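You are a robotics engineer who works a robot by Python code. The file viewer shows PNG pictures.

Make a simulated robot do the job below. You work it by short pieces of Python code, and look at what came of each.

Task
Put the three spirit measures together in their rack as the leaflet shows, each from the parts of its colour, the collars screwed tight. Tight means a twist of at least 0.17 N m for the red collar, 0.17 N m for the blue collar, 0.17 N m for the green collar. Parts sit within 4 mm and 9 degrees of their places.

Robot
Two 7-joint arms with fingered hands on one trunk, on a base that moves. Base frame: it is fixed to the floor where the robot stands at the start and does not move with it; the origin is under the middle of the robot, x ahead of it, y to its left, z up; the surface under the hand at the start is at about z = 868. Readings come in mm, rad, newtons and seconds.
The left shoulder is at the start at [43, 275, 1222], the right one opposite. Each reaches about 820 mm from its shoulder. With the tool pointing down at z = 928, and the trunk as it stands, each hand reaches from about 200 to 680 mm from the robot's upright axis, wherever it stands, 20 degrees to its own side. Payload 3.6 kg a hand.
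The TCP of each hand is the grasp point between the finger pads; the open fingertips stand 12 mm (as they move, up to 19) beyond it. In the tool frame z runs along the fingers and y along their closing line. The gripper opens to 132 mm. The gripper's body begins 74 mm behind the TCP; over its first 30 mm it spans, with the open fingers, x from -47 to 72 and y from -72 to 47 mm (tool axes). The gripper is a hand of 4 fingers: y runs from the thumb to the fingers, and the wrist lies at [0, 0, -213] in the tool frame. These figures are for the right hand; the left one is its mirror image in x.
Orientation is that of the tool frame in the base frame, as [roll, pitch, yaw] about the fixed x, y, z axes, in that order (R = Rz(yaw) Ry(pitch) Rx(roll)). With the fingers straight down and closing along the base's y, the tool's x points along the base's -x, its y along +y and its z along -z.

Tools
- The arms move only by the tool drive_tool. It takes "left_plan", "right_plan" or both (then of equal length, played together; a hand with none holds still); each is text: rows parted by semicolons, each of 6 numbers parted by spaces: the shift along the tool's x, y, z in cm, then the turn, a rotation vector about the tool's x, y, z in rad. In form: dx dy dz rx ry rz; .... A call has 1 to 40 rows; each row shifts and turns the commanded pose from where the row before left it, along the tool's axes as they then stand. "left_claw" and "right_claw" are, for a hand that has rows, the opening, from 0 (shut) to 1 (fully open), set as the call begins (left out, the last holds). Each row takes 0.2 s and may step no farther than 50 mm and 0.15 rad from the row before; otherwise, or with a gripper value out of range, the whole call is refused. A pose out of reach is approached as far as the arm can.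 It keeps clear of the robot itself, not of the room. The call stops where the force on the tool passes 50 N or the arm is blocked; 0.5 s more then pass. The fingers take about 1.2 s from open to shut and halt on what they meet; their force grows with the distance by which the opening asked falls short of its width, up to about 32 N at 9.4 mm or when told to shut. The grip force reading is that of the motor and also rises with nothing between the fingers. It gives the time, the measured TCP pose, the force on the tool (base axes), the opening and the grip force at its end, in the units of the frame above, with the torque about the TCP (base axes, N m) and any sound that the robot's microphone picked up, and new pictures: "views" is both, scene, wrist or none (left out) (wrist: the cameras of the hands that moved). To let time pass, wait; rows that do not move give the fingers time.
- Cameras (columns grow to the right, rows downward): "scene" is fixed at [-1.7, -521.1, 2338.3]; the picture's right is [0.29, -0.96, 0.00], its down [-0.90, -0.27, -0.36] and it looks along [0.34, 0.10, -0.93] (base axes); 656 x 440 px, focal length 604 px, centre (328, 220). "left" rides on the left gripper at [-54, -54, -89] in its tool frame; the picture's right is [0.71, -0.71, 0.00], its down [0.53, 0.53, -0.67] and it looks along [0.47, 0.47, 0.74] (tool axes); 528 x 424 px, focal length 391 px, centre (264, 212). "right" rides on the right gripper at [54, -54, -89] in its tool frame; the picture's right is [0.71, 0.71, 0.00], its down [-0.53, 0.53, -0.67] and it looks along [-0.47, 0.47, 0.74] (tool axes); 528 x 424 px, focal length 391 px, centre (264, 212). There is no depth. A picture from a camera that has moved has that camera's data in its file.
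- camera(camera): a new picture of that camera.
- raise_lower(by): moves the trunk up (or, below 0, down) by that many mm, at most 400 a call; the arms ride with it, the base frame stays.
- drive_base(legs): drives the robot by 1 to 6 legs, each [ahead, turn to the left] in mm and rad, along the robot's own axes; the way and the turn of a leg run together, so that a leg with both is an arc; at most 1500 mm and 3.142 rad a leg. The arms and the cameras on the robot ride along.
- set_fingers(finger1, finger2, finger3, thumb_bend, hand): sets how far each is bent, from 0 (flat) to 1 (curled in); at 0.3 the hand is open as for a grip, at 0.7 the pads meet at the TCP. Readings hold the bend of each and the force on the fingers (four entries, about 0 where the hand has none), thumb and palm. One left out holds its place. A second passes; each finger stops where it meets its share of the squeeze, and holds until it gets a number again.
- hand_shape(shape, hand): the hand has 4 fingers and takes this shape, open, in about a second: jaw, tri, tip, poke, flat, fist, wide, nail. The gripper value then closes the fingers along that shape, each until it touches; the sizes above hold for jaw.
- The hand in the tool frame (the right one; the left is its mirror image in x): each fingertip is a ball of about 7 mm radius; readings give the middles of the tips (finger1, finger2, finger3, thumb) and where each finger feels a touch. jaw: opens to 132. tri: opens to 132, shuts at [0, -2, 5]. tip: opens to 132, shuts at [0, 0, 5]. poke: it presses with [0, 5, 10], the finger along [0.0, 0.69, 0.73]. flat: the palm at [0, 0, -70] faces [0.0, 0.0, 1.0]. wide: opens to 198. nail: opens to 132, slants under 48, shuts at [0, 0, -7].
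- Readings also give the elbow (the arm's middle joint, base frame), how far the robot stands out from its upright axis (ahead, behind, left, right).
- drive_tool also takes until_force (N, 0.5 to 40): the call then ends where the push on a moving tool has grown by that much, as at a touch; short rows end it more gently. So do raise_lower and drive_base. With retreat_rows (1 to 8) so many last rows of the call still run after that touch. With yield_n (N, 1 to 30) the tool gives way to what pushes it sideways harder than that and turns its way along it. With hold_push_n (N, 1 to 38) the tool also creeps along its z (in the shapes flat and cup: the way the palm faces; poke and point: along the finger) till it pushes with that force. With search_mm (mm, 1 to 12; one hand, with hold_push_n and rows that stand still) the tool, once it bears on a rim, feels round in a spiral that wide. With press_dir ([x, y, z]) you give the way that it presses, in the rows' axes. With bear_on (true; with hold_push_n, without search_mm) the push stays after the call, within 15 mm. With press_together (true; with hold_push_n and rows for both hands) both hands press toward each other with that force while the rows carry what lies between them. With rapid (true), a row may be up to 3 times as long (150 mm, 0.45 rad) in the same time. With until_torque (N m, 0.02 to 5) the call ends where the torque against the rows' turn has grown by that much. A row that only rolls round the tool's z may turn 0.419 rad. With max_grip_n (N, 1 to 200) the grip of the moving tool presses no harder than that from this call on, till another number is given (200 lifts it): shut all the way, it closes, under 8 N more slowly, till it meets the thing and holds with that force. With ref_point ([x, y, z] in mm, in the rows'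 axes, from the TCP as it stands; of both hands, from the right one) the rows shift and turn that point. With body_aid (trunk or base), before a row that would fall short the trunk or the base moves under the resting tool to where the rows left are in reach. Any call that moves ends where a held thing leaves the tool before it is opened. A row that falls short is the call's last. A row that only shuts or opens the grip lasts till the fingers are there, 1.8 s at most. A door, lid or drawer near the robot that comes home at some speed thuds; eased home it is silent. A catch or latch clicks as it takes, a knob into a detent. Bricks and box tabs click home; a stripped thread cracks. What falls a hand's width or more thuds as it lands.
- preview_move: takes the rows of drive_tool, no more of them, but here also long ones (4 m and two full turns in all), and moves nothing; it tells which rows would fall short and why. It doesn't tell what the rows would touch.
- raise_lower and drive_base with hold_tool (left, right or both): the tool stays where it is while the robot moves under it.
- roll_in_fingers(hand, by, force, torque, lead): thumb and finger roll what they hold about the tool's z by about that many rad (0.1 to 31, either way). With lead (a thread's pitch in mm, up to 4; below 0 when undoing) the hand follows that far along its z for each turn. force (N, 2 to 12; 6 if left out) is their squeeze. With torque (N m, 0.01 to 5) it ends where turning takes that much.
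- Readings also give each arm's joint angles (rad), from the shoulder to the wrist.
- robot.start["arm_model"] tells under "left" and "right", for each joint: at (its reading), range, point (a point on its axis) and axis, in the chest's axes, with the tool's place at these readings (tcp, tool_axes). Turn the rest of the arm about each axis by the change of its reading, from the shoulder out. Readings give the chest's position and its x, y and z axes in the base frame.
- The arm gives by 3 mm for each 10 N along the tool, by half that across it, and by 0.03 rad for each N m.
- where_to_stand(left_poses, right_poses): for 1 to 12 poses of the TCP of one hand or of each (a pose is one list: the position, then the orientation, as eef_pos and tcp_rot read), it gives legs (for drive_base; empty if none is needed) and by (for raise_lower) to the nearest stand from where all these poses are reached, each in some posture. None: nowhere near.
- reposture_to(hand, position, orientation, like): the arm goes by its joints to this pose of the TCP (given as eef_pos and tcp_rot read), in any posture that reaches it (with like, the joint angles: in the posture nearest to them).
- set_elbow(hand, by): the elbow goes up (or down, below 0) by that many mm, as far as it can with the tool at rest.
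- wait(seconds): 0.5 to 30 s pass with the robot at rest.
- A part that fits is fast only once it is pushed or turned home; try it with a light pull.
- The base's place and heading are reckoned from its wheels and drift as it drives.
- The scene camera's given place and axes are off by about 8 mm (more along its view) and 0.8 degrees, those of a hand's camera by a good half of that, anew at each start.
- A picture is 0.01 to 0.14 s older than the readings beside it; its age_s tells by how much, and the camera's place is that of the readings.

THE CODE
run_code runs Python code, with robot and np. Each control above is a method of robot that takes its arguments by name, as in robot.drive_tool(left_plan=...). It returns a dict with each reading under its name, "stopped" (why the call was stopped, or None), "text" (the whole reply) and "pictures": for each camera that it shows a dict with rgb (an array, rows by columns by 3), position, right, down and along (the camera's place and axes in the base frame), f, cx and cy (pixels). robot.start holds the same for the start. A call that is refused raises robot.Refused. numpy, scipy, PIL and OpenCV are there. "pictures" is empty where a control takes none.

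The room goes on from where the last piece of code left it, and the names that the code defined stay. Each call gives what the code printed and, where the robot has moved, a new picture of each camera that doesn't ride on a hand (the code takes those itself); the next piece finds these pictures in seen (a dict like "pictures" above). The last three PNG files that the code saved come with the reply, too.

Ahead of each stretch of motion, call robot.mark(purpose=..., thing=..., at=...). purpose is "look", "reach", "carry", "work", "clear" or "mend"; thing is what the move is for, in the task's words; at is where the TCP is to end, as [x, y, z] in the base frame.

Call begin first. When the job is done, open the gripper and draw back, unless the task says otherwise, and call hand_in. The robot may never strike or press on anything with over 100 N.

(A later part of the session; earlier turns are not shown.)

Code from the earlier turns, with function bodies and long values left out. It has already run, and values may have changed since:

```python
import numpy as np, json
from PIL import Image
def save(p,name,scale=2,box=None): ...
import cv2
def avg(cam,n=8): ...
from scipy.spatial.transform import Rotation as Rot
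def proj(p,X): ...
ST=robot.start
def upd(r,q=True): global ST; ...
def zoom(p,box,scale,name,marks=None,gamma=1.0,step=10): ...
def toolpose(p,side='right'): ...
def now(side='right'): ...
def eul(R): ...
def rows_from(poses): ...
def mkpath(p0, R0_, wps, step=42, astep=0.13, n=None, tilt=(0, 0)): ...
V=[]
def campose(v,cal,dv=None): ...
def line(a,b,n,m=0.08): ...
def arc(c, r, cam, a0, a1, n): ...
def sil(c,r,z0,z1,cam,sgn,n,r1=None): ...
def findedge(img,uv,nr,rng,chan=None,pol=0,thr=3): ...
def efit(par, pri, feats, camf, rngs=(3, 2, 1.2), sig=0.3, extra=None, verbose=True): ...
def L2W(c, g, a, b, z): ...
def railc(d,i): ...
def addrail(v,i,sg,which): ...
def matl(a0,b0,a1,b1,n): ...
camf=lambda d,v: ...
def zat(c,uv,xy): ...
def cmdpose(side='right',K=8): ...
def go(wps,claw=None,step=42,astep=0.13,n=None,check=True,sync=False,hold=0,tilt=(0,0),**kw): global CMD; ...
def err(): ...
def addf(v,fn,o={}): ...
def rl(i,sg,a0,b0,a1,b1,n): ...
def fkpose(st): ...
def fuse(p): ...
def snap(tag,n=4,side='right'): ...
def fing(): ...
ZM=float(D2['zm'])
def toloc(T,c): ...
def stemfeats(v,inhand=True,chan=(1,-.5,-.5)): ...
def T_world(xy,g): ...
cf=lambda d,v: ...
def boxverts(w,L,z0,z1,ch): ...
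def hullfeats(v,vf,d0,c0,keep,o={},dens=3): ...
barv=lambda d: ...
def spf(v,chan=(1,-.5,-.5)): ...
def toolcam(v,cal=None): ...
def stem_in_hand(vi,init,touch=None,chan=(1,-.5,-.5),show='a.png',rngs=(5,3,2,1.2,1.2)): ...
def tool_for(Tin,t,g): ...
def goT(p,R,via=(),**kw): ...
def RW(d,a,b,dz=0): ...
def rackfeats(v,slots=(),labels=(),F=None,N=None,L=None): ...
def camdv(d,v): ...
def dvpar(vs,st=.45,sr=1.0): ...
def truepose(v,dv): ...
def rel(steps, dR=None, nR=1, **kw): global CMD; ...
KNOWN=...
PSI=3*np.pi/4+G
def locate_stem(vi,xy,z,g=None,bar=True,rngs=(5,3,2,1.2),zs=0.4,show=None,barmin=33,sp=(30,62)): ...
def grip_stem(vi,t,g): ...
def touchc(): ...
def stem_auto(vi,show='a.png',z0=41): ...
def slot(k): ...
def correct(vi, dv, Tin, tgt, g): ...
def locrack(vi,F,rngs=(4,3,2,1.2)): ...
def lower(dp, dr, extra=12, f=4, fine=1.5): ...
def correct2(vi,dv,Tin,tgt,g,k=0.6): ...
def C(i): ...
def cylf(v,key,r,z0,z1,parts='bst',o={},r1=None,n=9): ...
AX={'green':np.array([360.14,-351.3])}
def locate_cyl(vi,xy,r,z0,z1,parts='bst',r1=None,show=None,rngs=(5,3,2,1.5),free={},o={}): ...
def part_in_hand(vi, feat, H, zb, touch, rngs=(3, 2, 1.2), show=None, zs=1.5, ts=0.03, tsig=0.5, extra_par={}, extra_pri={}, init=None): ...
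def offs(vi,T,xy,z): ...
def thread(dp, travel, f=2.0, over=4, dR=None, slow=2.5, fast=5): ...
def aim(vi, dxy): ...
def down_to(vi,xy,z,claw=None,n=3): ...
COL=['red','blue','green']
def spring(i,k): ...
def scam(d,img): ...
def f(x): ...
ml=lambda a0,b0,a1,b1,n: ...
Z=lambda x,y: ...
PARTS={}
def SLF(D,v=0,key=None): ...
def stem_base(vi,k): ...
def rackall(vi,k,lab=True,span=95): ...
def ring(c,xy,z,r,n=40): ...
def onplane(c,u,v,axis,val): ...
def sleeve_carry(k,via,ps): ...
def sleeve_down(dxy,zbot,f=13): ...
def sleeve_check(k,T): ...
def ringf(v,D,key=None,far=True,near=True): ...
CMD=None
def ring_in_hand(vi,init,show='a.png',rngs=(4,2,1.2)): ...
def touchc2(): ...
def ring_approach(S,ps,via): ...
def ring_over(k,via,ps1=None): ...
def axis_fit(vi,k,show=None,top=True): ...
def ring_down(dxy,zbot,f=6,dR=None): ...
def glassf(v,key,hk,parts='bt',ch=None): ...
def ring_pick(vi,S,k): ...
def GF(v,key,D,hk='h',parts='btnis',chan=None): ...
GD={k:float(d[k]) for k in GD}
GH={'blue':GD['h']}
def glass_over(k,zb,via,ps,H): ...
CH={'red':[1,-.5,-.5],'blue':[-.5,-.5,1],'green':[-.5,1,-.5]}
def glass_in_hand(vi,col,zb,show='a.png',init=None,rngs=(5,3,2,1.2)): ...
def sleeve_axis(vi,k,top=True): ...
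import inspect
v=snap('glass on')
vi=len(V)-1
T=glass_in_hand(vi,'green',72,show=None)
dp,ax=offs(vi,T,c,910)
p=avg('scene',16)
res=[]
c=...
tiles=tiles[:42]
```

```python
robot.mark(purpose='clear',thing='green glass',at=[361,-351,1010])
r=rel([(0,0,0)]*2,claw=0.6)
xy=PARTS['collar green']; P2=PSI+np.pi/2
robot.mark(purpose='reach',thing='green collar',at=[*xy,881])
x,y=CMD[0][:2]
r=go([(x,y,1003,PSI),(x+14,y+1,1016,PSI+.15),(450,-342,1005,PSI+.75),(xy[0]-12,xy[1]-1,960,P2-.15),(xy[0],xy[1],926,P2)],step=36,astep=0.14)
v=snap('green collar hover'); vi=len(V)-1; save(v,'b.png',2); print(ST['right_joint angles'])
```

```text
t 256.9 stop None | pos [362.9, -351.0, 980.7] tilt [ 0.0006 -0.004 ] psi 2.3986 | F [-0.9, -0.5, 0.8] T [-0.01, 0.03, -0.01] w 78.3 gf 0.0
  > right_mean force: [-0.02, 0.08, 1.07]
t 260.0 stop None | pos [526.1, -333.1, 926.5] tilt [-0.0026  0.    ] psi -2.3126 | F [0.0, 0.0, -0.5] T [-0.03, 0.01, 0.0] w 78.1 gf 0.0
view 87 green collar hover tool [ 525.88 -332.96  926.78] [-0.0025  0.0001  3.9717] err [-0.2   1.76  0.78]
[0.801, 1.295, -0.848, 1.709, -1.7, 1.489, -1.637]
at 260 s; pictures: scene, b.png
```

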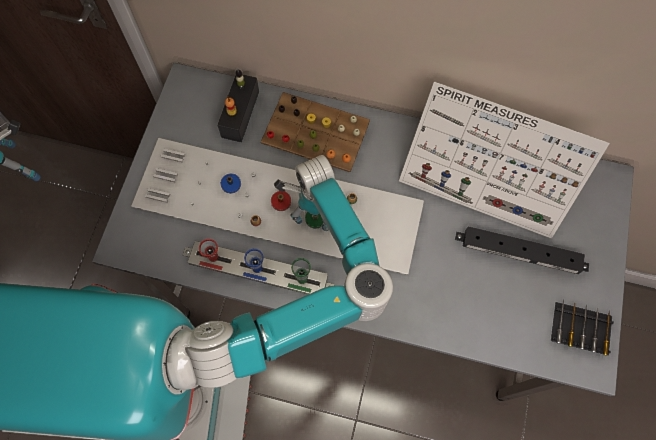

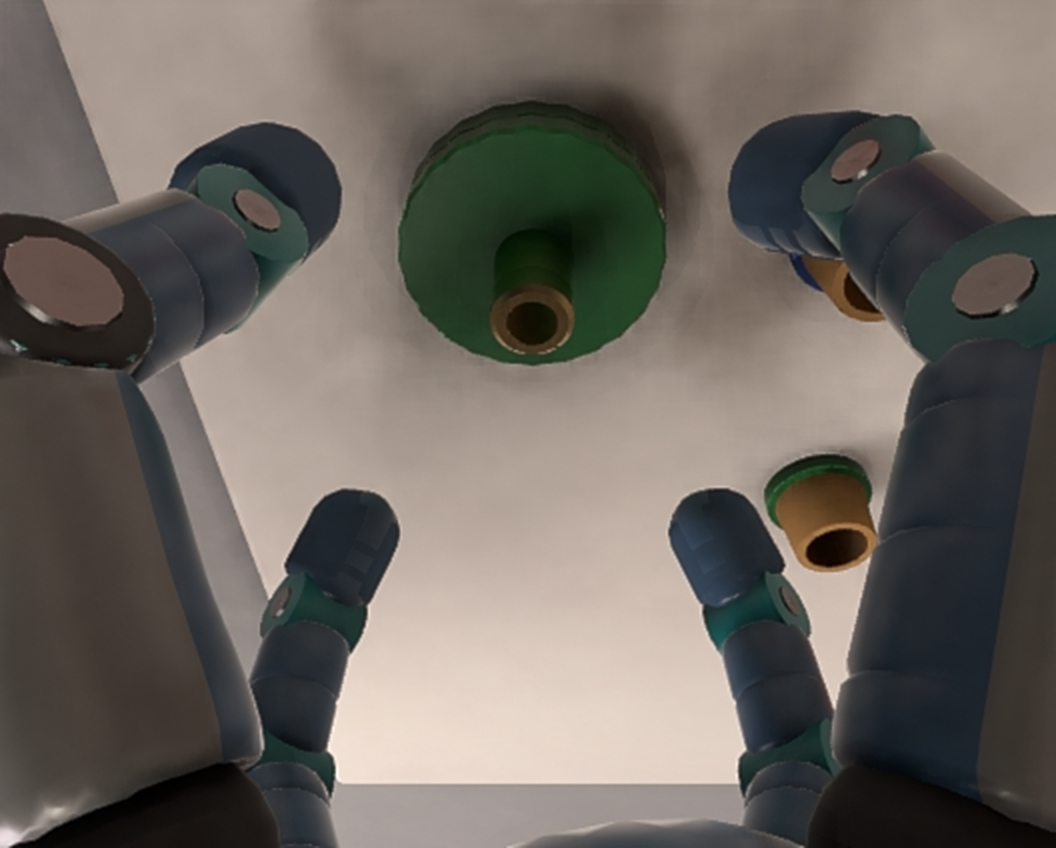

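```python
vi=87
def KF(v,key,D,parts='btnuo',chan=None):
    g=lambda d,k:(d[k] if (key is not None and k in d) else D[k]); P=(lambda d,z:[0,0,z]) if key is None else (lambda d,z:[*d[key],ZM+z])
    o={} if chan is None else dict(chan=chan); F=[]
    if 'b' in parts: F.append((v,lambda d,c:arc(P(d,.2),g(d,'rb'),c,120,240,31),o))
    if 'B' in parts: F.append((v,lambda d,c:arc(P(d,.2),g(d,'rb'),c,162,198,11),o))
    if 't' in parts: F.append((v,lambda d,c:arc(P(d,g(d,'h')),g(d,'r'),c,18,95,21),o)); F.append((v,lambda d,c:arc(P(d,g(d,'h')),g(d,'r'),c,-95,-18,21),o))
    if 'T' in parts: F+=[(v,lambda d,c,a=a:arc(P(d,g(d,'h')),g(d,'r'),c,a*62,a*110,15),o) for a in(1,-1)]
    if 'n' in parts: F.append((v,lambda d,c:arc(P(d,g(d,'h')),g(d,'r'),c,125,235,31),{}))
    if 'N' in parts: F.append((v,lambda d,c:arc(P(d,g(d,'h')),g(d,'r'),c,160,200,13),{}))
    if 'u' in parts: F.append((v,lambda d,c:arc(P(d,g(d,'ht')),g(d,'ro'),c,-100,100,17),{}))
    if 'o' in parts: F.append((v,lambda d,c:arc(P(d,g(d,'ht')),g(d,'ri'),c,-170,170,20),{}))
    if 'f' in parts: F.append((v,lambda d,c:arc(P(d,g(d,'h')),g(d,'ro'),c,130,230,9),{}))
    return F
KD=dict(r=27.5,rb=27.5,h=12.,ht=34.,ro=6.8,ri=4.3)
par=dict(c=PARTS['collar green'].copy(),**KD); pri=dict(c=(par['c'].copy(),3),r=(27.5,2),rb=(27.5,2),h=(12,3),ht=(34,5),ro=(6.8,1),ri=(4.3,1))
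d,info=efit(par,pri,KF(vi,'c',KD,'btnuo'),lambda d,v:C(v),rngs=(5,3,2,1.5))
print({k:np.round(x,2) for k,x in d.items()},{k:np.round(x,2) for k,x in info['sd'].items()})
zoom(V[vi],(190,40,345,195),6,'a.png',info['marks'][vi],0.55);
zoom(V[vi],(190,40,345,120),7,'b.png',None,0.45);
```

```text
n 134 med|r| 0.249 rms 0.376 cost 60.3
{'c': array([ 525.87, -333.17]), 'r': np.float64(26.58), 'rb': np.float64(26.53), 'h': np.float64(12.31), 'ht': np.float64(35.18), 'ro': np.float64(7.27), 'ri': np.float64(4.56)} {'c': array([0.02, 0.18]), 'r': np.float64(0.07), 'rb': np.float64(0.16), 'h': np.float64(0.33), 'ht': np.float64(0.28), 'ro': np.float64(0.05), 'ri': np.float64(0.03)}
at 260 s; pictures: a.png, b.png
```

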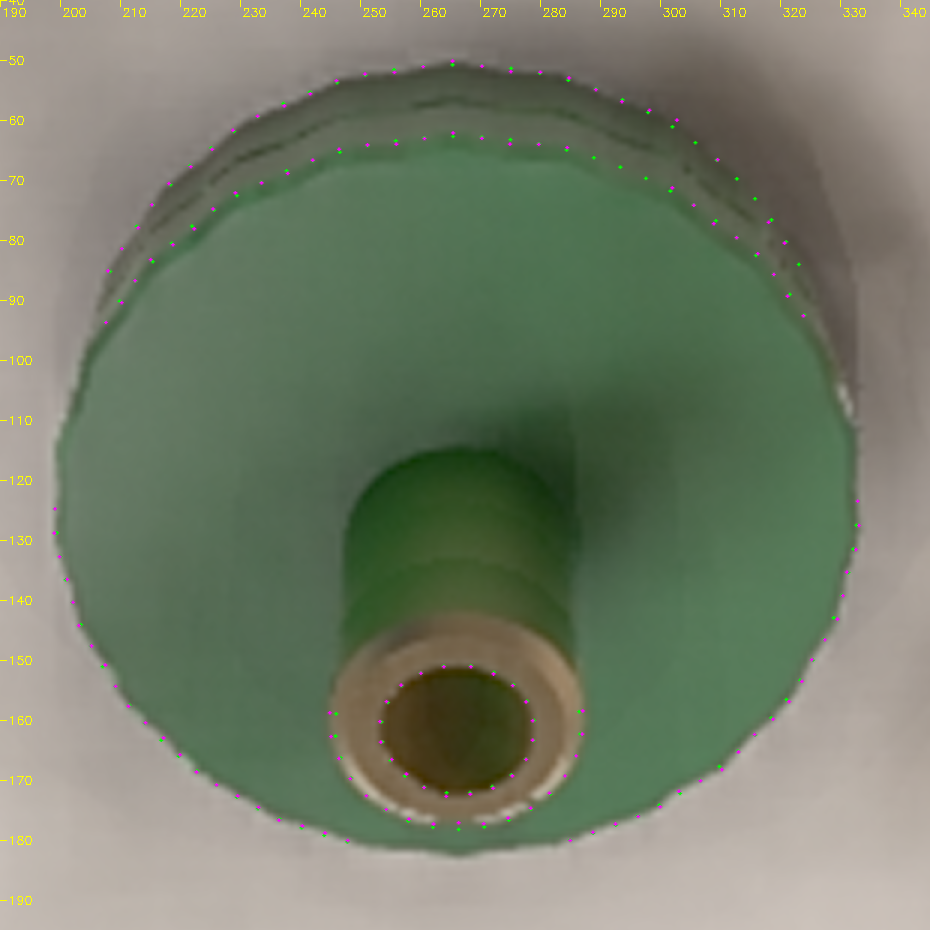

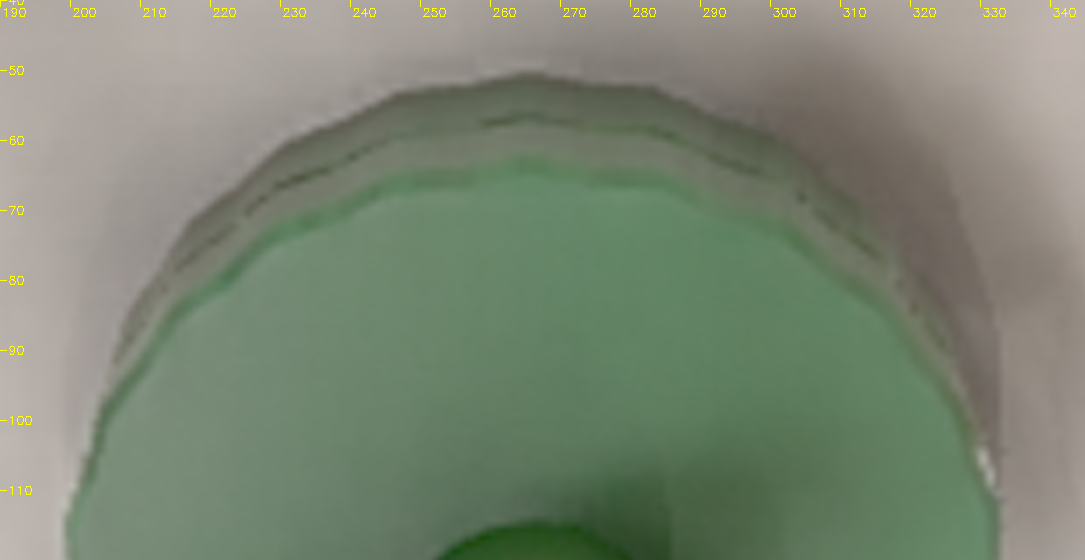

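```python
KD={k:float(d[k]) for k in KD}; xy=d['c'].copy()
r=down_to(87,xy,881.6,claw=0.5)
print(ST['right_fingertips'])
r=rel([(0,0,0)],claw=0,max_grip_n=8); fing()
v=snap('green collar grip'); vi=len(V)-1; save(v,'b.png',2)
def collar_in_hand(vi,zb,show='a.png',init=None,rngs=(4,3,2,1.2),parts='BTNuo'):
    tc_=touchc(); tc_[2]+=2.8
    return part_in_hand(vi,KF(0,None,KD,parts),KD['ht'],zb,tc_,show=show,init=init if init is not None else [*tc_[:2],zb,0,0],rngs=rngs)
T=collar_in_hand(vi,V[vi]['tp'][2]-ZM)
```

```text
t 261.1 stop None | pos [528.2, -332.9, 882.0] tilt [-0.0026  0.002 ] psi -2.3136 | F [-0.8, -0.6, 0.0] T [0.04, 0.03, 0.03] w 65.9 gf 0.1
[[39.3, 0.3, 4.9], [-0.5, 39.2, 4.9], [-39.2, 0.2, 4.7], [-0.4, -38.3, 5.2]]
t 262.4 stop None | pos [528.2, -333.2, 882.4] tilt [-0.0006  0.002 ] psi -2.3136 | F [0.4, -0.4, -0.7] T [0.01, 0.0, 0.0] w 48.8 gf 8.4
  > right_mean force: [0.06, -0.08, 0.23]
tips [[30.5, -0.4, 4.8], [0.4, 30.6, 5.5], [-30.9, -0.9, 5.4], [0.2, -30.3, 4.7]] touch [[24.6, 1.1, 5.4], [0.1, 26.8, 5.3], [-27.1, -1.2, 5.2], [0.0, -26.2, 4.1]] ff [4.3, 5.6, 4.7, 0.0, 5.7, 0.0]
view 88 green collar grip tool [ 527.83 -333.34  882.5 ] [-0.0006  0.0016  3.9707] err [1.61 0.61 0.2 ]
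n 72 med|r| 0.343 rms 0.5 cost 47.5
bottom [-1.09  1.09 17.8 ] [0.05 0.05 0.07] tilt [-0.0006  0.0067] [0.0019 0.0018] top [ -1.32   1.11 -17.38] touch [-1.25  0.3   7.8 ] {}
at 262 s; pictures: scene, b.png, a.png
```

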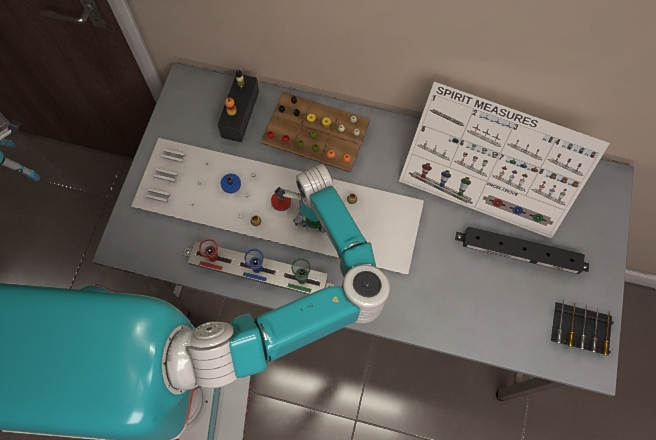

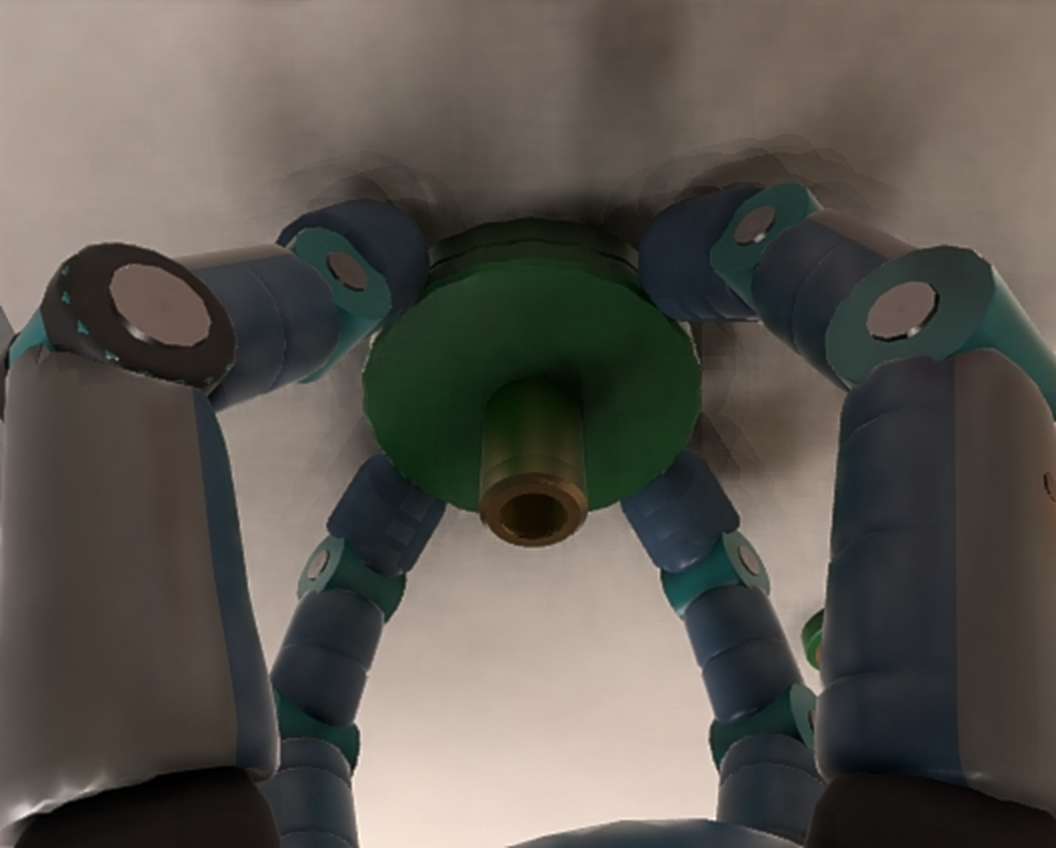

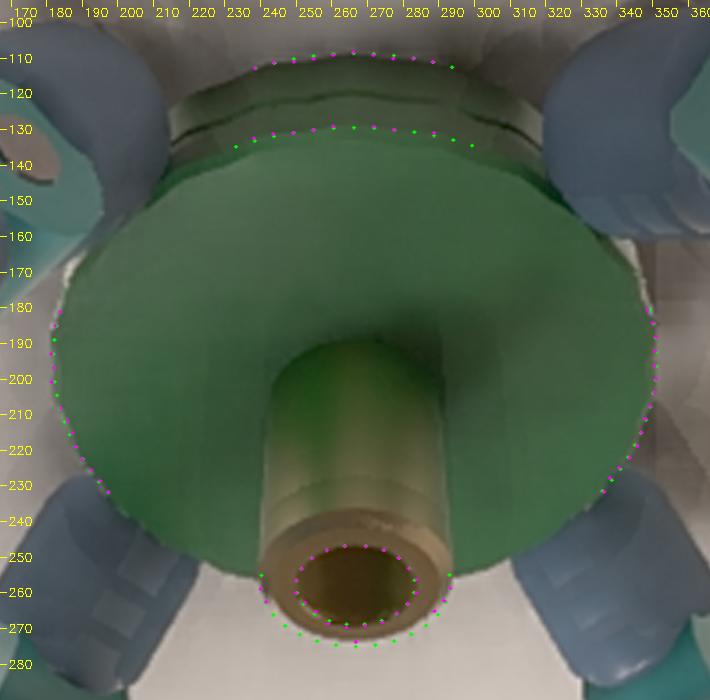

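```python
def KF(v,key,D,parts='btnuo',chan=None):
    g=lambda d,k:(d[k] if (key is not None and k in d) else D[k]); P=(lambda d,z:[0,0,z]) if key is None else (lambda d,z:[*d[key],ZM+z])
    o={} if chan is None else dict(chan=chan); F=[]
    if 'b' in parts: F.append((v,lambda d,c:arc(P(d,.2),g(d,'rb'),c,120,240,31),o))
    if 'B' in parts: F.append((v,lambda d,c:arc(P(d,.2),g(d,'rb'),c,156,204,15),o))
    if 't' in parts: F+=[(v,lambda d,c,a=a:arc(P(d,g(d,'h')),g(d,'r'),c,a*18,a*95,21),o) for a in(1,-1)]
    if 'T' in parts: F+=[(v,lambda d,c,a=a:arc(P(d,g(d,'h')),g(d,'r'),c,a*62,a*105,15),o) for a in(1,-1)]+[(v,lambda d,c,a=a:arc(P(d,g(d,'h')),g(d,'r'),c,a*22,a*33,5),o) for a in(1,-1)]
    if 'n' in parts: F.append((v,lambda d,c:arc(P(d,g(d,'hn')),g(d,'r'),c,125,235,31),{}))
    if 'N' in parts: F.append((v,lambda d,c:arc(P(d,g(d,'hn')),g(d,'r'),c,156,204,15),{}))
    if 'u' in parts: F.append((v,lambda d,c:arc(P(d,g(d,'hu')),g(d,'ro'),c,-100,100,17),{}))
    if 'o' in parts: F.append((v,lambda d,c:arc(P(d,g(d,'ht')),g(d,'ri'),c,-170,170,20),{}))
    if 'f' in parts: F.append((v,lambda d,c:arc(P(d,g(d,'hf')),g(d,'ro'),c,135,225,9),{}))
    return F
KD.update(hn=12.3,hu=34.3,hf=13.3)
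par=dict(c=np.array([525.9,-333.2]),c2=np.array([526.3,-333.3]),**KD); pri={k:(v_,3) for k,v_ in par.items()}
d,info=efit(par,pri,KF(87,'c',KD,'btnuof')+KF(88,'c2',KD,'BTNuof'),lambda d,v:C(v),rngs=(3,2,1.5,1.2))
print({k:np.round(x,2) for k,x in d.items()},{k:np.round(x,2) for k,x in info['sd'].items()})
zoom(V[88],(170,95,365,285),4.5,'a.png',info['marks'][88],0.55);
KD={k:float(d[k]) for k in KD}
def collar_in_hand(vi,zb,show='a.png',init=None,rngs=(4,3,2,1.2),parts='BTNuof'):
    tc_=touchc(); tc_[2]+=2.8
    return part_in_hand(vi,KF(0,None,KD,parts),KD['ht'],zb,tc_,show=show,init=init if init is not None else [*tc_[:2],zb,0,0],rngs=rngs,tsig=1.0)
T=collar_in_hand(88,17.8,show=None)
```

```text
n 197 med|r| 0.26 rms 0.436 cost 102.8
{'c': array([ 525.85, -333.08]), 'c2': array([ 527.44, -332.76]), 'r': np.float64(26.46), 'rb': np.float64(26.45), 'h': np.float64(12.63), 'ht': np.float64(35.44), 'ro': np.float64(7.51), 'ri': np.float64(4.56), 'hn': np.float64(12.0), 'hu': np.float64(34.76), 'hf': np.float64(14.39)} {'c': array([0.02, 0.1 ]), 'c2': array([0.03, 0.12]), 'r': np.float64(0.06), 'rb': np.float64(0.09), 'h': np.float64(0.2), 'ht': np.float64(0.14), 'ro': np.float64(0.05), 'ri': np.float64(0.03), 'hn': np.float64(0.19), 'hu': np.float64(0.14), 'hf': np.float64(0.24)}
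n 97 med|r| 0.36 rms 0.471 cost 61.8
bottom [-1.24  1.28 18.07] [0.05 0.05 0.06] tilt [0.005  0.0005] [0.0013 0.0014] top [ -1.26   1.11 -17.37] touch [-1.25  0.3   7.8 ] {}
at 262 s; pictures: a.png
```

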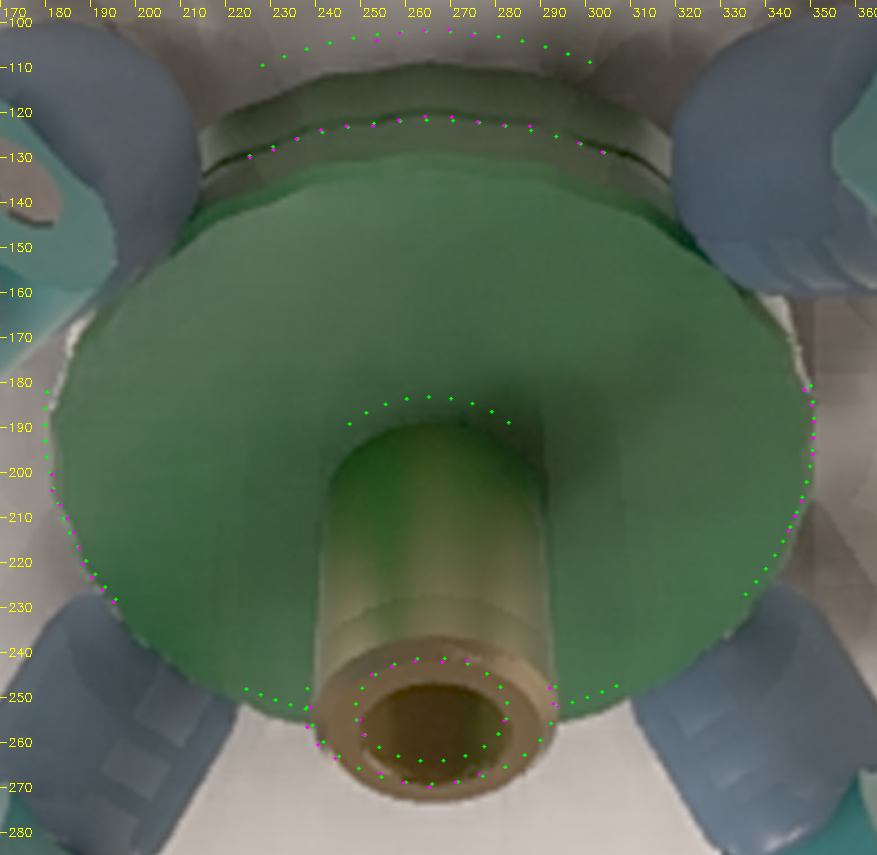

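```python
tp,tR=V[88]['tp'],V[88]['tR']; b=tp+tR@T[0]; print(b)
par=dict(c=np.array([525.9,-333.2]),c2=b[:2].copy(),**KD); pri={k:(v_,3) for k,v_ in par.items()}
d,info=efit(par,pri,KF(87,'c',KD,'btnuof')+KF(88,'c2',KD,'BTNuof'),lambda d,v:C(v),rngs=(3,2,1.5,1.2))
print({k:np.round(x,2) for k,x in d.items()},{k:np.round(x,2) for k,x in info['sd'].items()})
zoom(V[88],(170,95,365,285),4.5,'a.png',info['marks'][88],0.55);
KD={k:float(d[k]) for k in KD}
T=collar_in_hand(88,17.8,show=None)
print(C(88)['position'],V[88]['position'])
```

```text
[ 527.94749942 -335.09395138  864.42611801]
n 239 med|r| 0.241 rms 0.384 cost 110.9
{'c': array([ 525.86, -333.21]), 'c2': array([ 527.83, -335.05]), 'r': np.float64(26.56), 'rb': np.float64(26.55), 'h': np.float64(12.37), 'ht': np.float64(35.29), 'ro': np.float64(7.53), 'ri': np.float64(4.59), 'hn': np.float64(12.08), 'hu': np.float64(34.35), 'hf': np.float64(14.1)} {'c': array([0.02, 0.08]), 'c2': array([0.02, 0.1 ]), 'r': np.float64(0.04), 'rb': np.float64(0.08), 'h': np.float64(0.13), 'ht': np.float64(0.1), 'ro': np.float64(0.04), 'ri': np.float64(0.02), 'hn': np.float64(0.16), 'hu': np.float64(0.11), 'hf': np.float64(0.15)}
n 98 med|r| 0.304 rms 0.435 cost 54.0
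bottom [-1.24  1.25 17.83] [0.05 0.04 0.06] tilt [0.0043 0.001 ] [0.0013 0.0014] top [ -1.27   1.09 -17.45] touch [-1.25  0.3   7.8 ] {}
[ 523.59373868 -254.8186392   971.65567482] [ 524.  -257.3  971.7]
at 262 s; pictures: a.png
```

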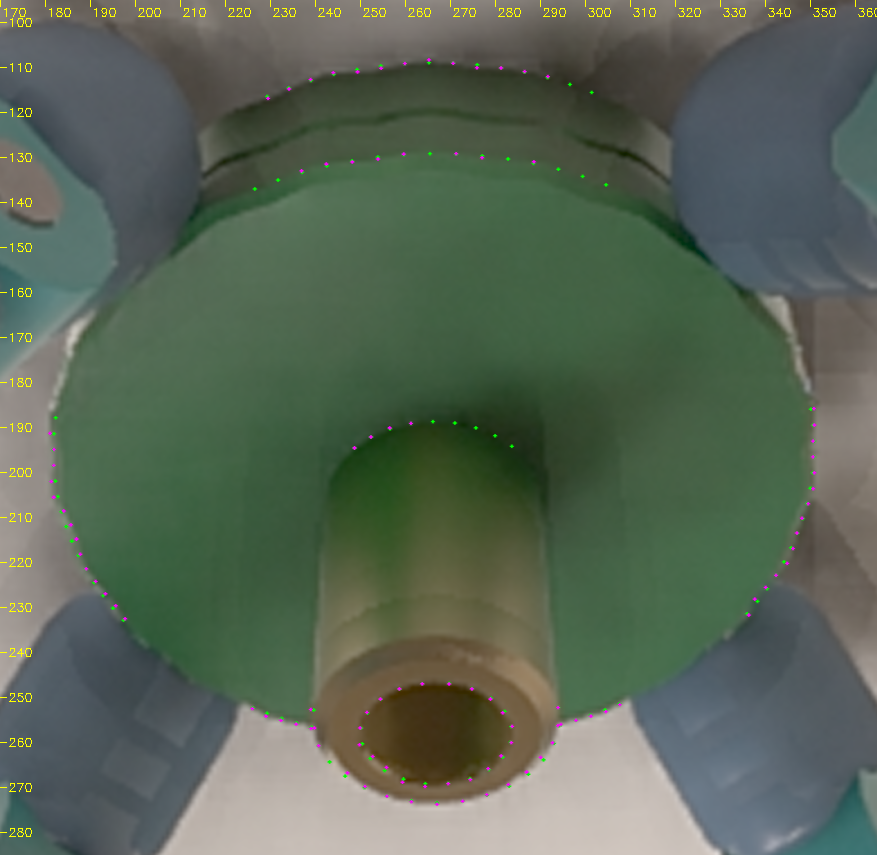

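```python
s_=0.9843
KD={k:(v_*s_ if k.startswith('r') else v_*s_+1.7) for k,v_ in KD.items()}; KD['hb']=1.7+0.2*s_
src=inspect.getsource(KF).replace("P(d,.2)","P(d,g(d,'hb'))"); exec(src)
print(KD); T=collar_in_hand(88,17.8,show=None)
def collar_over(k,ps0,ps1,via,gap=24):
    s1=AX[COL[k]]; top=909.8+GH[COL[k]]; robot.mark(purpose='carry',thing=COL[k]+' collar',at=[*s1,top+14]); x,y=CMD[0][:2]; zt=top+gap+17.8
    W=[(x,y,905,ps0),(x-4,y,935,ps0+(ps1-ps0)*.12)]+[(a,b,z,ps0+(ps1-ps0)*f) for a,b,z,f in via]+[(s1[0]+14,s1[1],zt+8,ps1-(ps1-ps0)*.06),(s1[0]+.5,s1[1],zt,ps1)]
    go(W,step=36,astep=0.14); fing(); print(ST['right_joint angles'],ST['right joints allow a turn about the tool\'s z of'])
    v=snap('collar over'); save(v,'b.png',2); return len(V)-1
AX['green']=np.array([360.6,-351.45]); AX['red']=np.array([350.2,-120.0]); AX['blue']=np.array([355.2,-235.0])
vi=collar_over(2,PSI+np.pi/2,5.28,[(470,-340,1005,.5)])
T=collar_in_hand(vi,17.5)
```

```text
{'r': 26.138599490369273, 'rb': 26.129004128568475, 'h': 13.874850484913521, 'ht': 36.433988640968074, 'ro': 7.415154657963926, 'ri': 4.518074049522315, 'hn': 13.593876904441403, 'hu': 35.513798206429996, 'hf': 15.57961777387387, 'hb': 1.89686}
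n 98 med|r| 0.3 rms 0.435 cost 54.0
bottom [-0.35  0.35 17.86] [0.05 0.05 0.05] tilt [0.0043 0.001 ] [0.0013 0.0014] top [ -0.39   0.2  -18.57] touch [-1.25  0.3   7.8 ] {}
t 265.2 stop None | pos [361.4, -352.5, 1022.7] tilt [ 0.0026 -0.003 ] psi -0.9986 | F [0.2, -0.2, -1.1] T [-0.03, -0.01, 0.01] w 48.6 gf 8.0
tips [[30.5, -0.4, 4.8], [0.4, 30.6, 5.5], [-30.9, -0.9, 5.4], [0.2, -30.3, 4.7]] touch [[24.8, 1.1, 5.5], [0.2, 27.4, 4.9], [-27.6, -1.5, 4.8], [-0.5, -26.0, 4.6]] ff [6.4, 6.9, 6.6, 0.0, 7.2, 0.0]
[0.632, 1.939, -0.681, 2.386, -1.358, 1.281, -2.765] [5.76, -0.175]
view 89 collar over tool [ 360.09 -352.29 1022.76] [ 0.0021 -0.0028 -0.9986] err [-1.01 -0.84  0.76]
n 102 med|r| 0.262 rms 0.372 cost 46.7
bottom [-0.53  0.47 17.36] [0.04 0.04 0.05] tilt [ 0.0024 -0.0005] [0.0012 0.0012] top [ -0.51   0.38 -19.07] touch [-1.4   0.7   7.75] {}
at 265 s; pictures: scene, b.png, a.png
```

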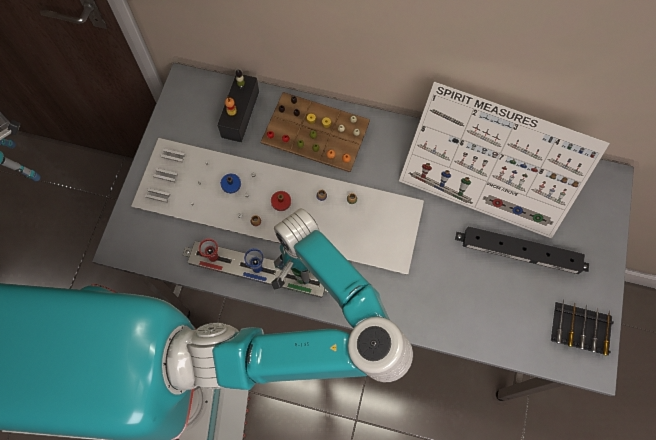

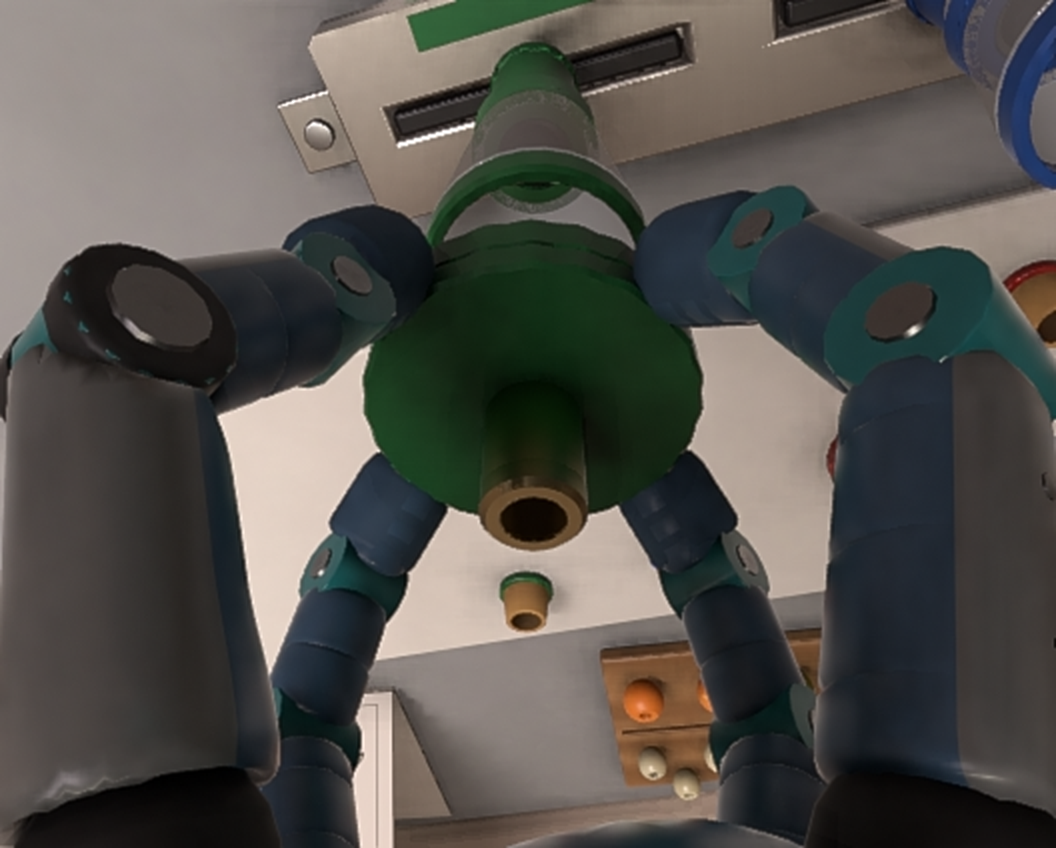

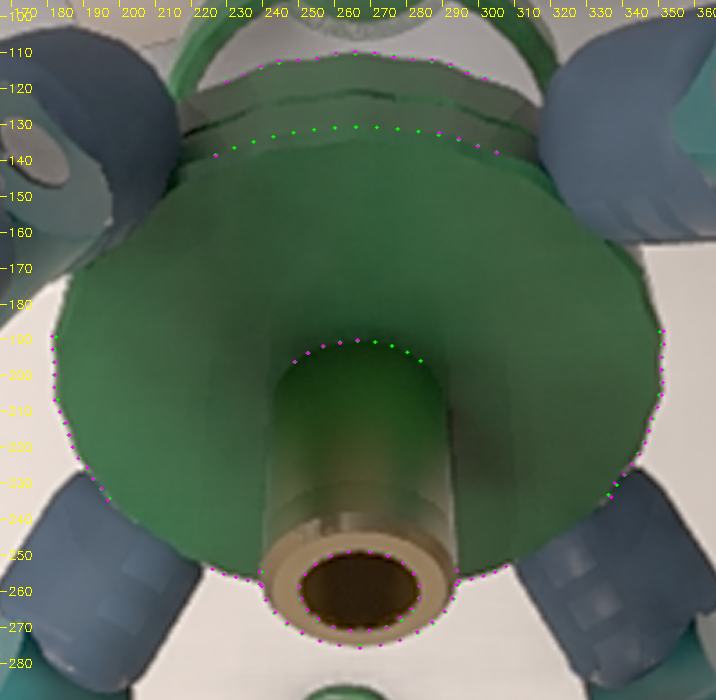

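```python
def rim_axis(vi,k,show='a.png',span=55):
    top=909.8+GH[COL[k]]; c0=C(vi); o=dict(chan=CH[COL[k]])
    F=[(0,lambda d,c:arc([*d['c'],top+d['dz']-GD['hr']],GD['rt']-.1,c,180-span,180+span,21),o),(0,lambda d,c:arc([*d['c'],top+d['dz']],GD['ri2'],c,180-span-10,180+span+10,21),o)]
    d,info=efit(dict(c=AX[COL[k]].copy(),dz=0.),dict(c=(AX[COL[k]],3),dz=(0,.4)),F,lambda d,v:c0,rngs=(5,3,2,1.2)); print('rim',d['c'].round(2),'dz',round(d['dz'],2),info['sd']['c'].round(2),'vs',AX[COL[k]].round(2))
    if show: zoom(V[vi],(195,10,340,135),6,show,info['marks'][0],0.7)
    return d['c']
try:
    locrack(vi,rackall(vi,2))
except Exception as e: print(e)
c=rim_axis(vi,2); sleeve_axis(vi,2); dp,ax=offs(vi,T,c,980.2); print(dp)
```

```text
n 61 med|r| 0.283 rms 0.519 cost 49.5
dv [-1.4   0.13  1.14  0.7  -0.08 -2.41]
n 36 med|r| 0.424 rms 0.508 cost 28.0
rim [ 360.04 -351.21] dz 0.03 [0.15 0.06] vs [ 360.6  -351.45]
n 23 med|r| 0.239 rms 0.48 cost 13.3
sleeve [ 360.06 -350.82] vs [ 360.6  -351.45]
part bottom [ 359.42 -352.36 1006.54] axis [-0.0057 -0.0003  1.    ] target [ 360.04 -351.21]
[  0.61750818   1.15040676 -26.34221883]
at 265 s; pictures: a.png
```

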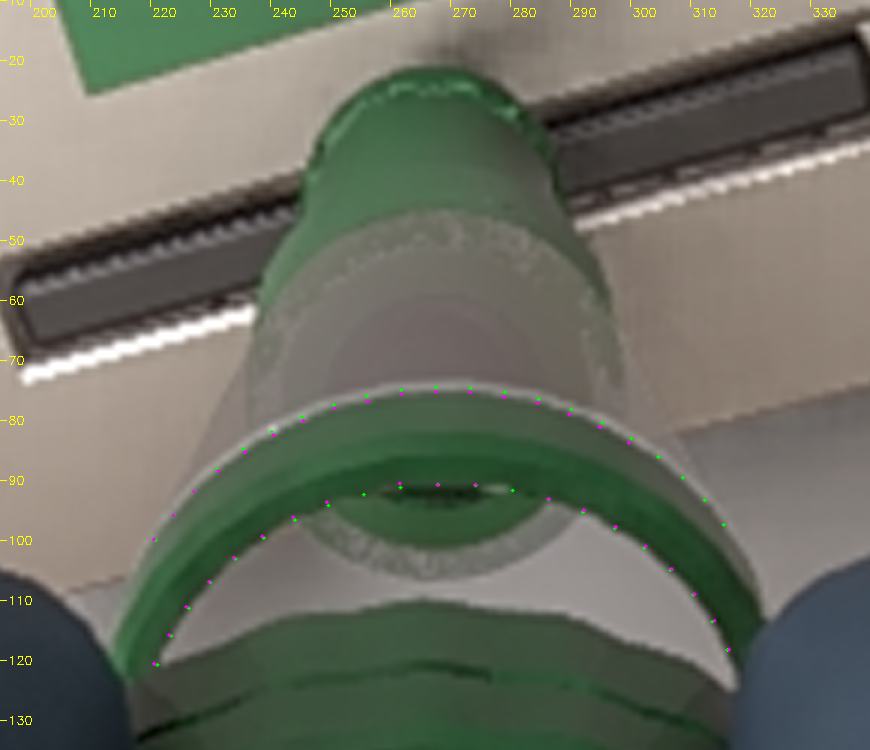

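```python
r=rel([(-0.6,0.1,-9),(-0.4,0.1,-8),(0,0,-4)])
v=snap('collar near'); vi=len(V)-1; save(v,'b.png',2)
T=collar_in_hand(vi,17.4,show=None)
locrack(vi,rackall(vi,2)); sleeve_axis(vi,2); dp,ax=offs(vi,T,c,980.2); print(dp)
```

```text
t 266.3 stop None | pos [359.5, -351.3, 1001.8] tilt [ 0.0016 -0.001 ] psi -1.0006 | F [-0.1, -0.3, -0.4] T [0.02, 0.0, 0.03] w 48.6 gf 8.3
view 90 collar near tool [ 359.33 -351.06 1000.92] [ 0.0007 -0.001   5.2831] err [-0.77  0.19 -0.08]
n 94 med|r| 0.228 rms 0.385 cost 42.5
bottom [-0.53  0.45 17.35] [0.05 0.05 0.05] tilt [ 0.0021 -0.0009] [0.0012 0.0012] top [ -0.5    0.37 -19.09] touch [-0.85  0.55  7.95] {}
n 67 med|r| 0.265 rms 0.495 cost 46.7
dv [-1.12 -1.76  0.58  0.39  0.03 -1.43]
n 24 med|r| 0.253 rms 0.594 cost 18.3
sleeve [ 359.98 -351.38] vs [ 360.6  -351.45]
part bottom [ 358.89 -353.03  984.16] axis [-0.0034 -0.0003  1.    ] target [ 360.04 -351.21]
[ 1.1463944   1.81932766 -3.9574373 ]
at 266 s; pictures: scene, b.png
```

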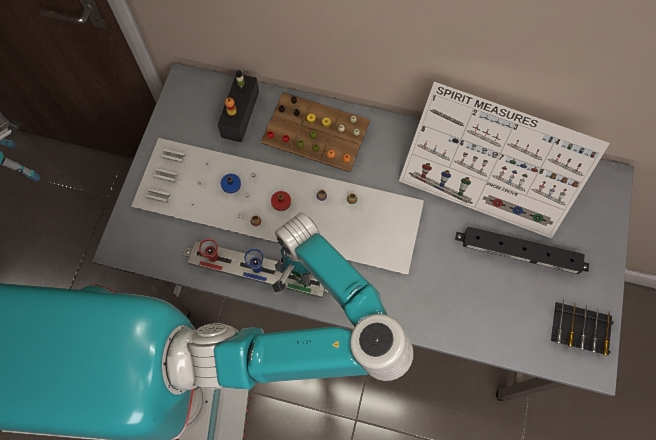

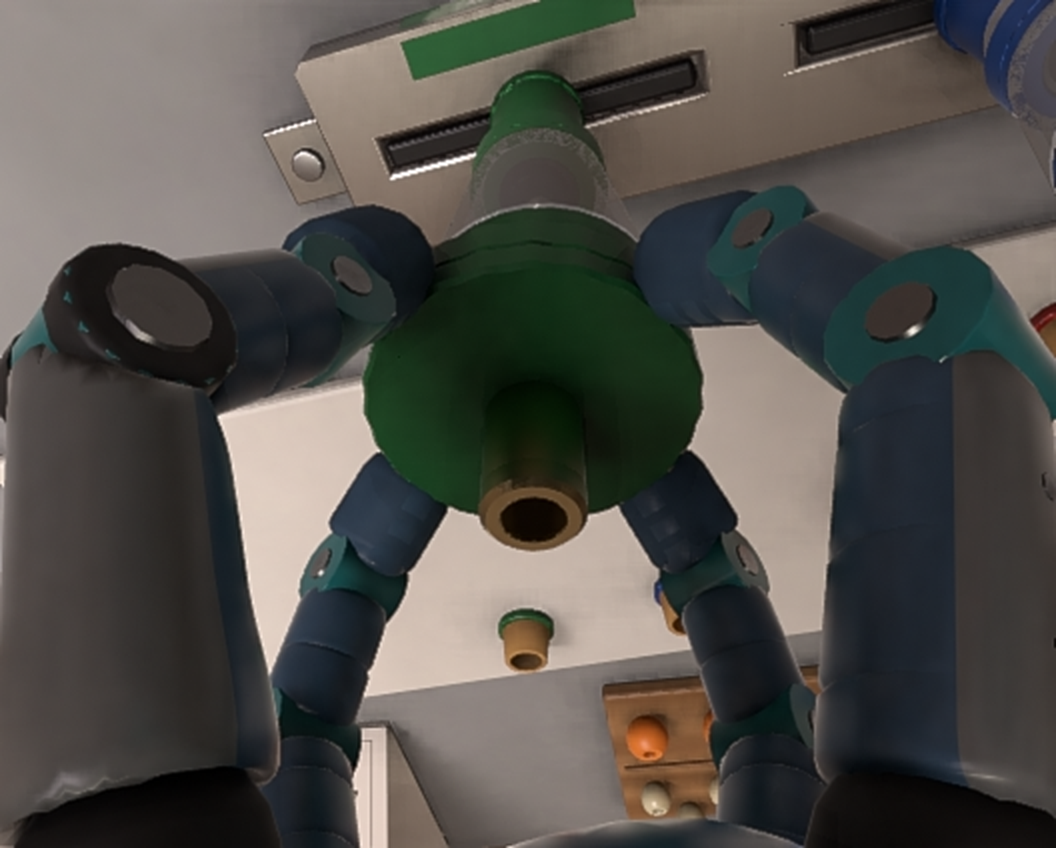

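```python
r=rel([(1.1,1.6,-1)]+[(0,0,-1.2)]*12,until_force=3.5); fing()
v=snap('collar touch'); vi=len(V)-1; save(v,'b.png',2)
T=collar_in_hand(vi,17.4,show=None)
locrack(vi,rackall(vi,2)); sleeve_axis(vi,2); dp,ax=offs(vi,T,c,980.2); print(dp)
```

```text
t 268.5 stop stopped in row 9 (right hand): the force on the tool changed by as much as was asked; the commanded pose now lies on the row's line, as far along as the tool got | pos [361.2, -349.4, 994.1] tilt [ 0.0016 -0.003 ] psi -1.0006 | F [-0.7, -0.6, 2.9] T [-0.06, 0.04, 0.02] w 48.6 gf 7.6
  > stopped in row 9 (right hand): the force on the tool changed by as much as was asked; the commanded pose now lies on the row's line, as far along as the tool got
tips [[30.5, -0.4, 4.8], [0.4, 30.6, 5.5], [-30.9, -0.9, 5.4], [0.2, -30.3, 4.7]] touch [[24.7, 0.5, 5.3], [0.2, 26.0, 5.0], [-26.6, -0.9, 5.0], [-0.2, -25.9, 4.2]] ff [6.5, 7.1, 6.6, 0.0, 7.6, 0.0]
view 91 collar touch tool [ 361.78 -349.18  994.64] [ 0.0009 -0.003   5.2823] err None
n 105 med|r| 0.248 rms 0.394 cost 50.4
bottom [-0.58  0.31 17.  ] [0.04 0.04 0.05] tilt [-0.0062  0.0003] [0.0012 0.0012] top [ -0.59   0.54 -19.44] touch [-0.95  0.05  7.68] {}
n 64 med|r| 0.311 rms 0.512 cost 47.7
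dv [-2.2  -0.72 -0.09  0.54  0.21 -1.44]
n 26 med|r| 0.165 rms 0.603 cost 17.4
sleeve [ 360.24 -350.66] vs [ 360.6  -351.45]
part bottom [ 360.19 -350.24  977.55] axis [0.0032 0.0045 1.    ] target [ 360.04 -351.21]
[-0.15029501 -0.96640929  2.64859007]
at 268 s; pictures: scene, b.png
```

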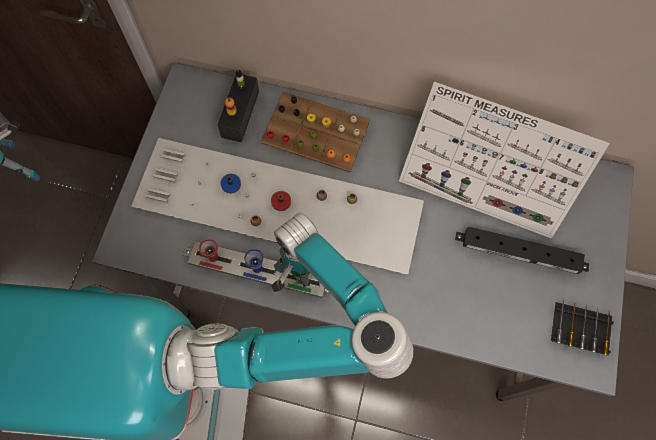

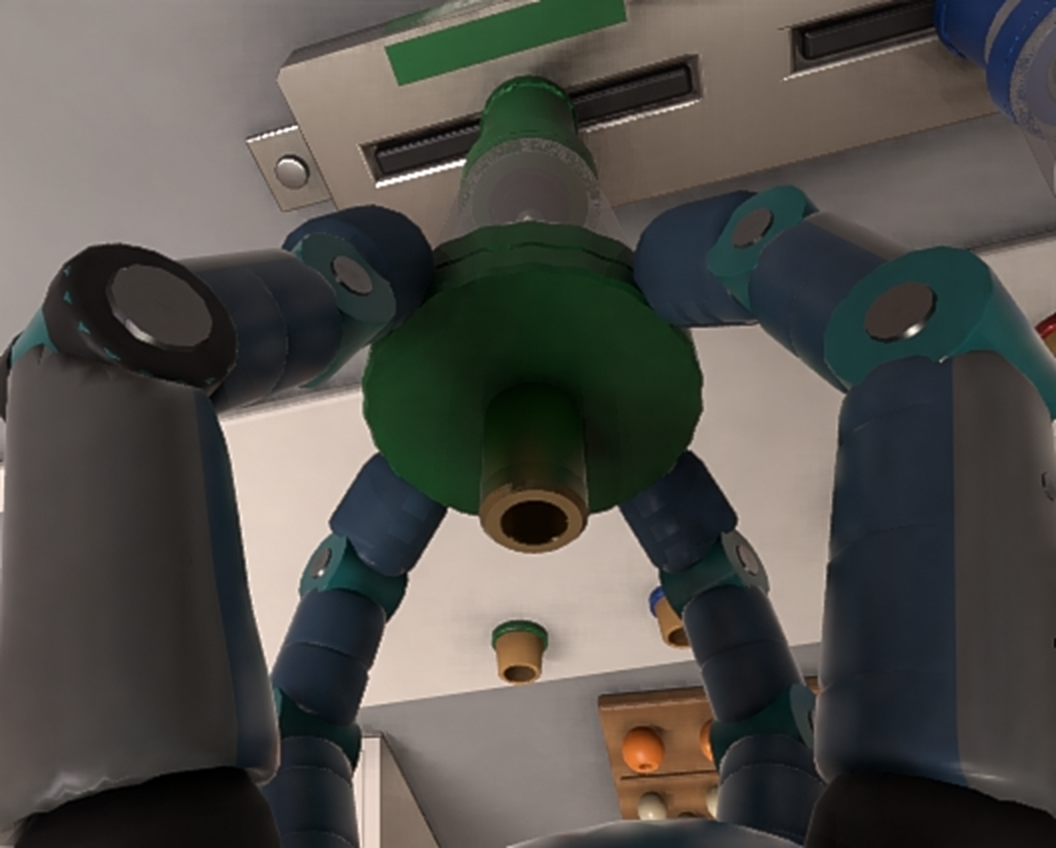

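```python
def turn(rows,**kw):
    # rows: list of (dx,dy,dz [base, mm], clockwise angle)
    global CMD
    if CMD is None: CMD=list(cmdpose()[:2])
    P=[(CMD[0].copy(),CMD[1].copy())]
    for dx,dy,dz,a in rows: P.append((P[-1][0]+np.array([dx,dy,dz],float),P[-1][1]@Rot.from_rotvec([0,0,a]).as_matrix()))
    claw=kw.pop('claw',None)
    if claw is not None: kw['right_claw']=claw
    r=upd(robot.drive_tool(right_plan=rows_from(P),**kw))
    CMD=list(P[-1]) if (r['stopped'] is None and not any(k in kw for k in('hold_push_n','until_torque','yield_n','until_force'))) else None
    for l in r['text'].split('\n'):
        k=l.split(':')[0]
        if not(k.startswith('left_') or k in KNOWN): print('  >',l)
    print('j7',ST['right_joint angles'][6],ST['right joints allow a turn about the tool\'s z of'])
    return r
robot.mark(purpose='work',thing='green collar',at=[360.6,-350.5,990])
r=turn([(-0.1,-0.3,0,0.14)]*2+[(0,0,0,0.14)]*38,hold_push_n=3,until_torque=0.1,max_grip_n=6); fing()
v=snap('collar turn1'); vi=len(V)-1; save(v,'b.png',2)
T=collar_in_hand(vi,17.0,show=None)
locrack(vi,rackall(vi,2)); sleeve_axis(vi,2); dp,ax=offs(vi,T,c,980.2); print(dp)
```

```text
t 276.9 stop None | pos [360.9, -350.8, 992.5] tilt [-0.0036  0.004 ] psi -0.3176 | F [0.4, -0.6, 1.7] T [-0.04, 0.02, 0.05] w 48.3 gf 6.1
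j7 2.88 [0.0, -5.76]
tips [[30.5, -0.4, 4.8], [0.4, 30.6, 5.5], [-30.9, -0.9, 5.4], [0.2, -30.3, 4.7]] touch [[25.6, 0.8, 5.0], [-0.5, 26.1, 5.0], [-27.0, -2.0, 4.7], [-0.3, -25.6, 5.1]] ff [4.8, 5.3, 5.6, 0.0, 5.8, 0.0]
view 92 collar turn1 tool [ 360.97 -350.16  992.4 ] [-0.003   0.0036 -0.3164] err None
n 104 med|r| 0.185 rms 0.358 cost 40.9
bottom [-0.22  0.36 16.93] [0.04 0.04 0.05] tilt [-0.0022  0.004 ] [0.0012 0.0012] top [ -0.36   0.44 -19.5 ] touch [-0.7   0.25  7.75] {}
n 55 med|r| 0.298 rms 0.494 cost 44.3
dv [-1.3  -0.75  2.17 -0.48  0.27  1.46]
n 21 med|r| 0.412 rms 0.561 cost 16.2
sleeve [ 360.5  -350.96] vs [ 360.6  -351.45]
part bottom [ 359.92 -350.67  977.63] axis [0.0091 0.0031 1.    ] target [ 360.04 -351.21]
[ 0.12398558 -0.53509723  2.56849254]
at 277 s; pictures: scene, b.png
```

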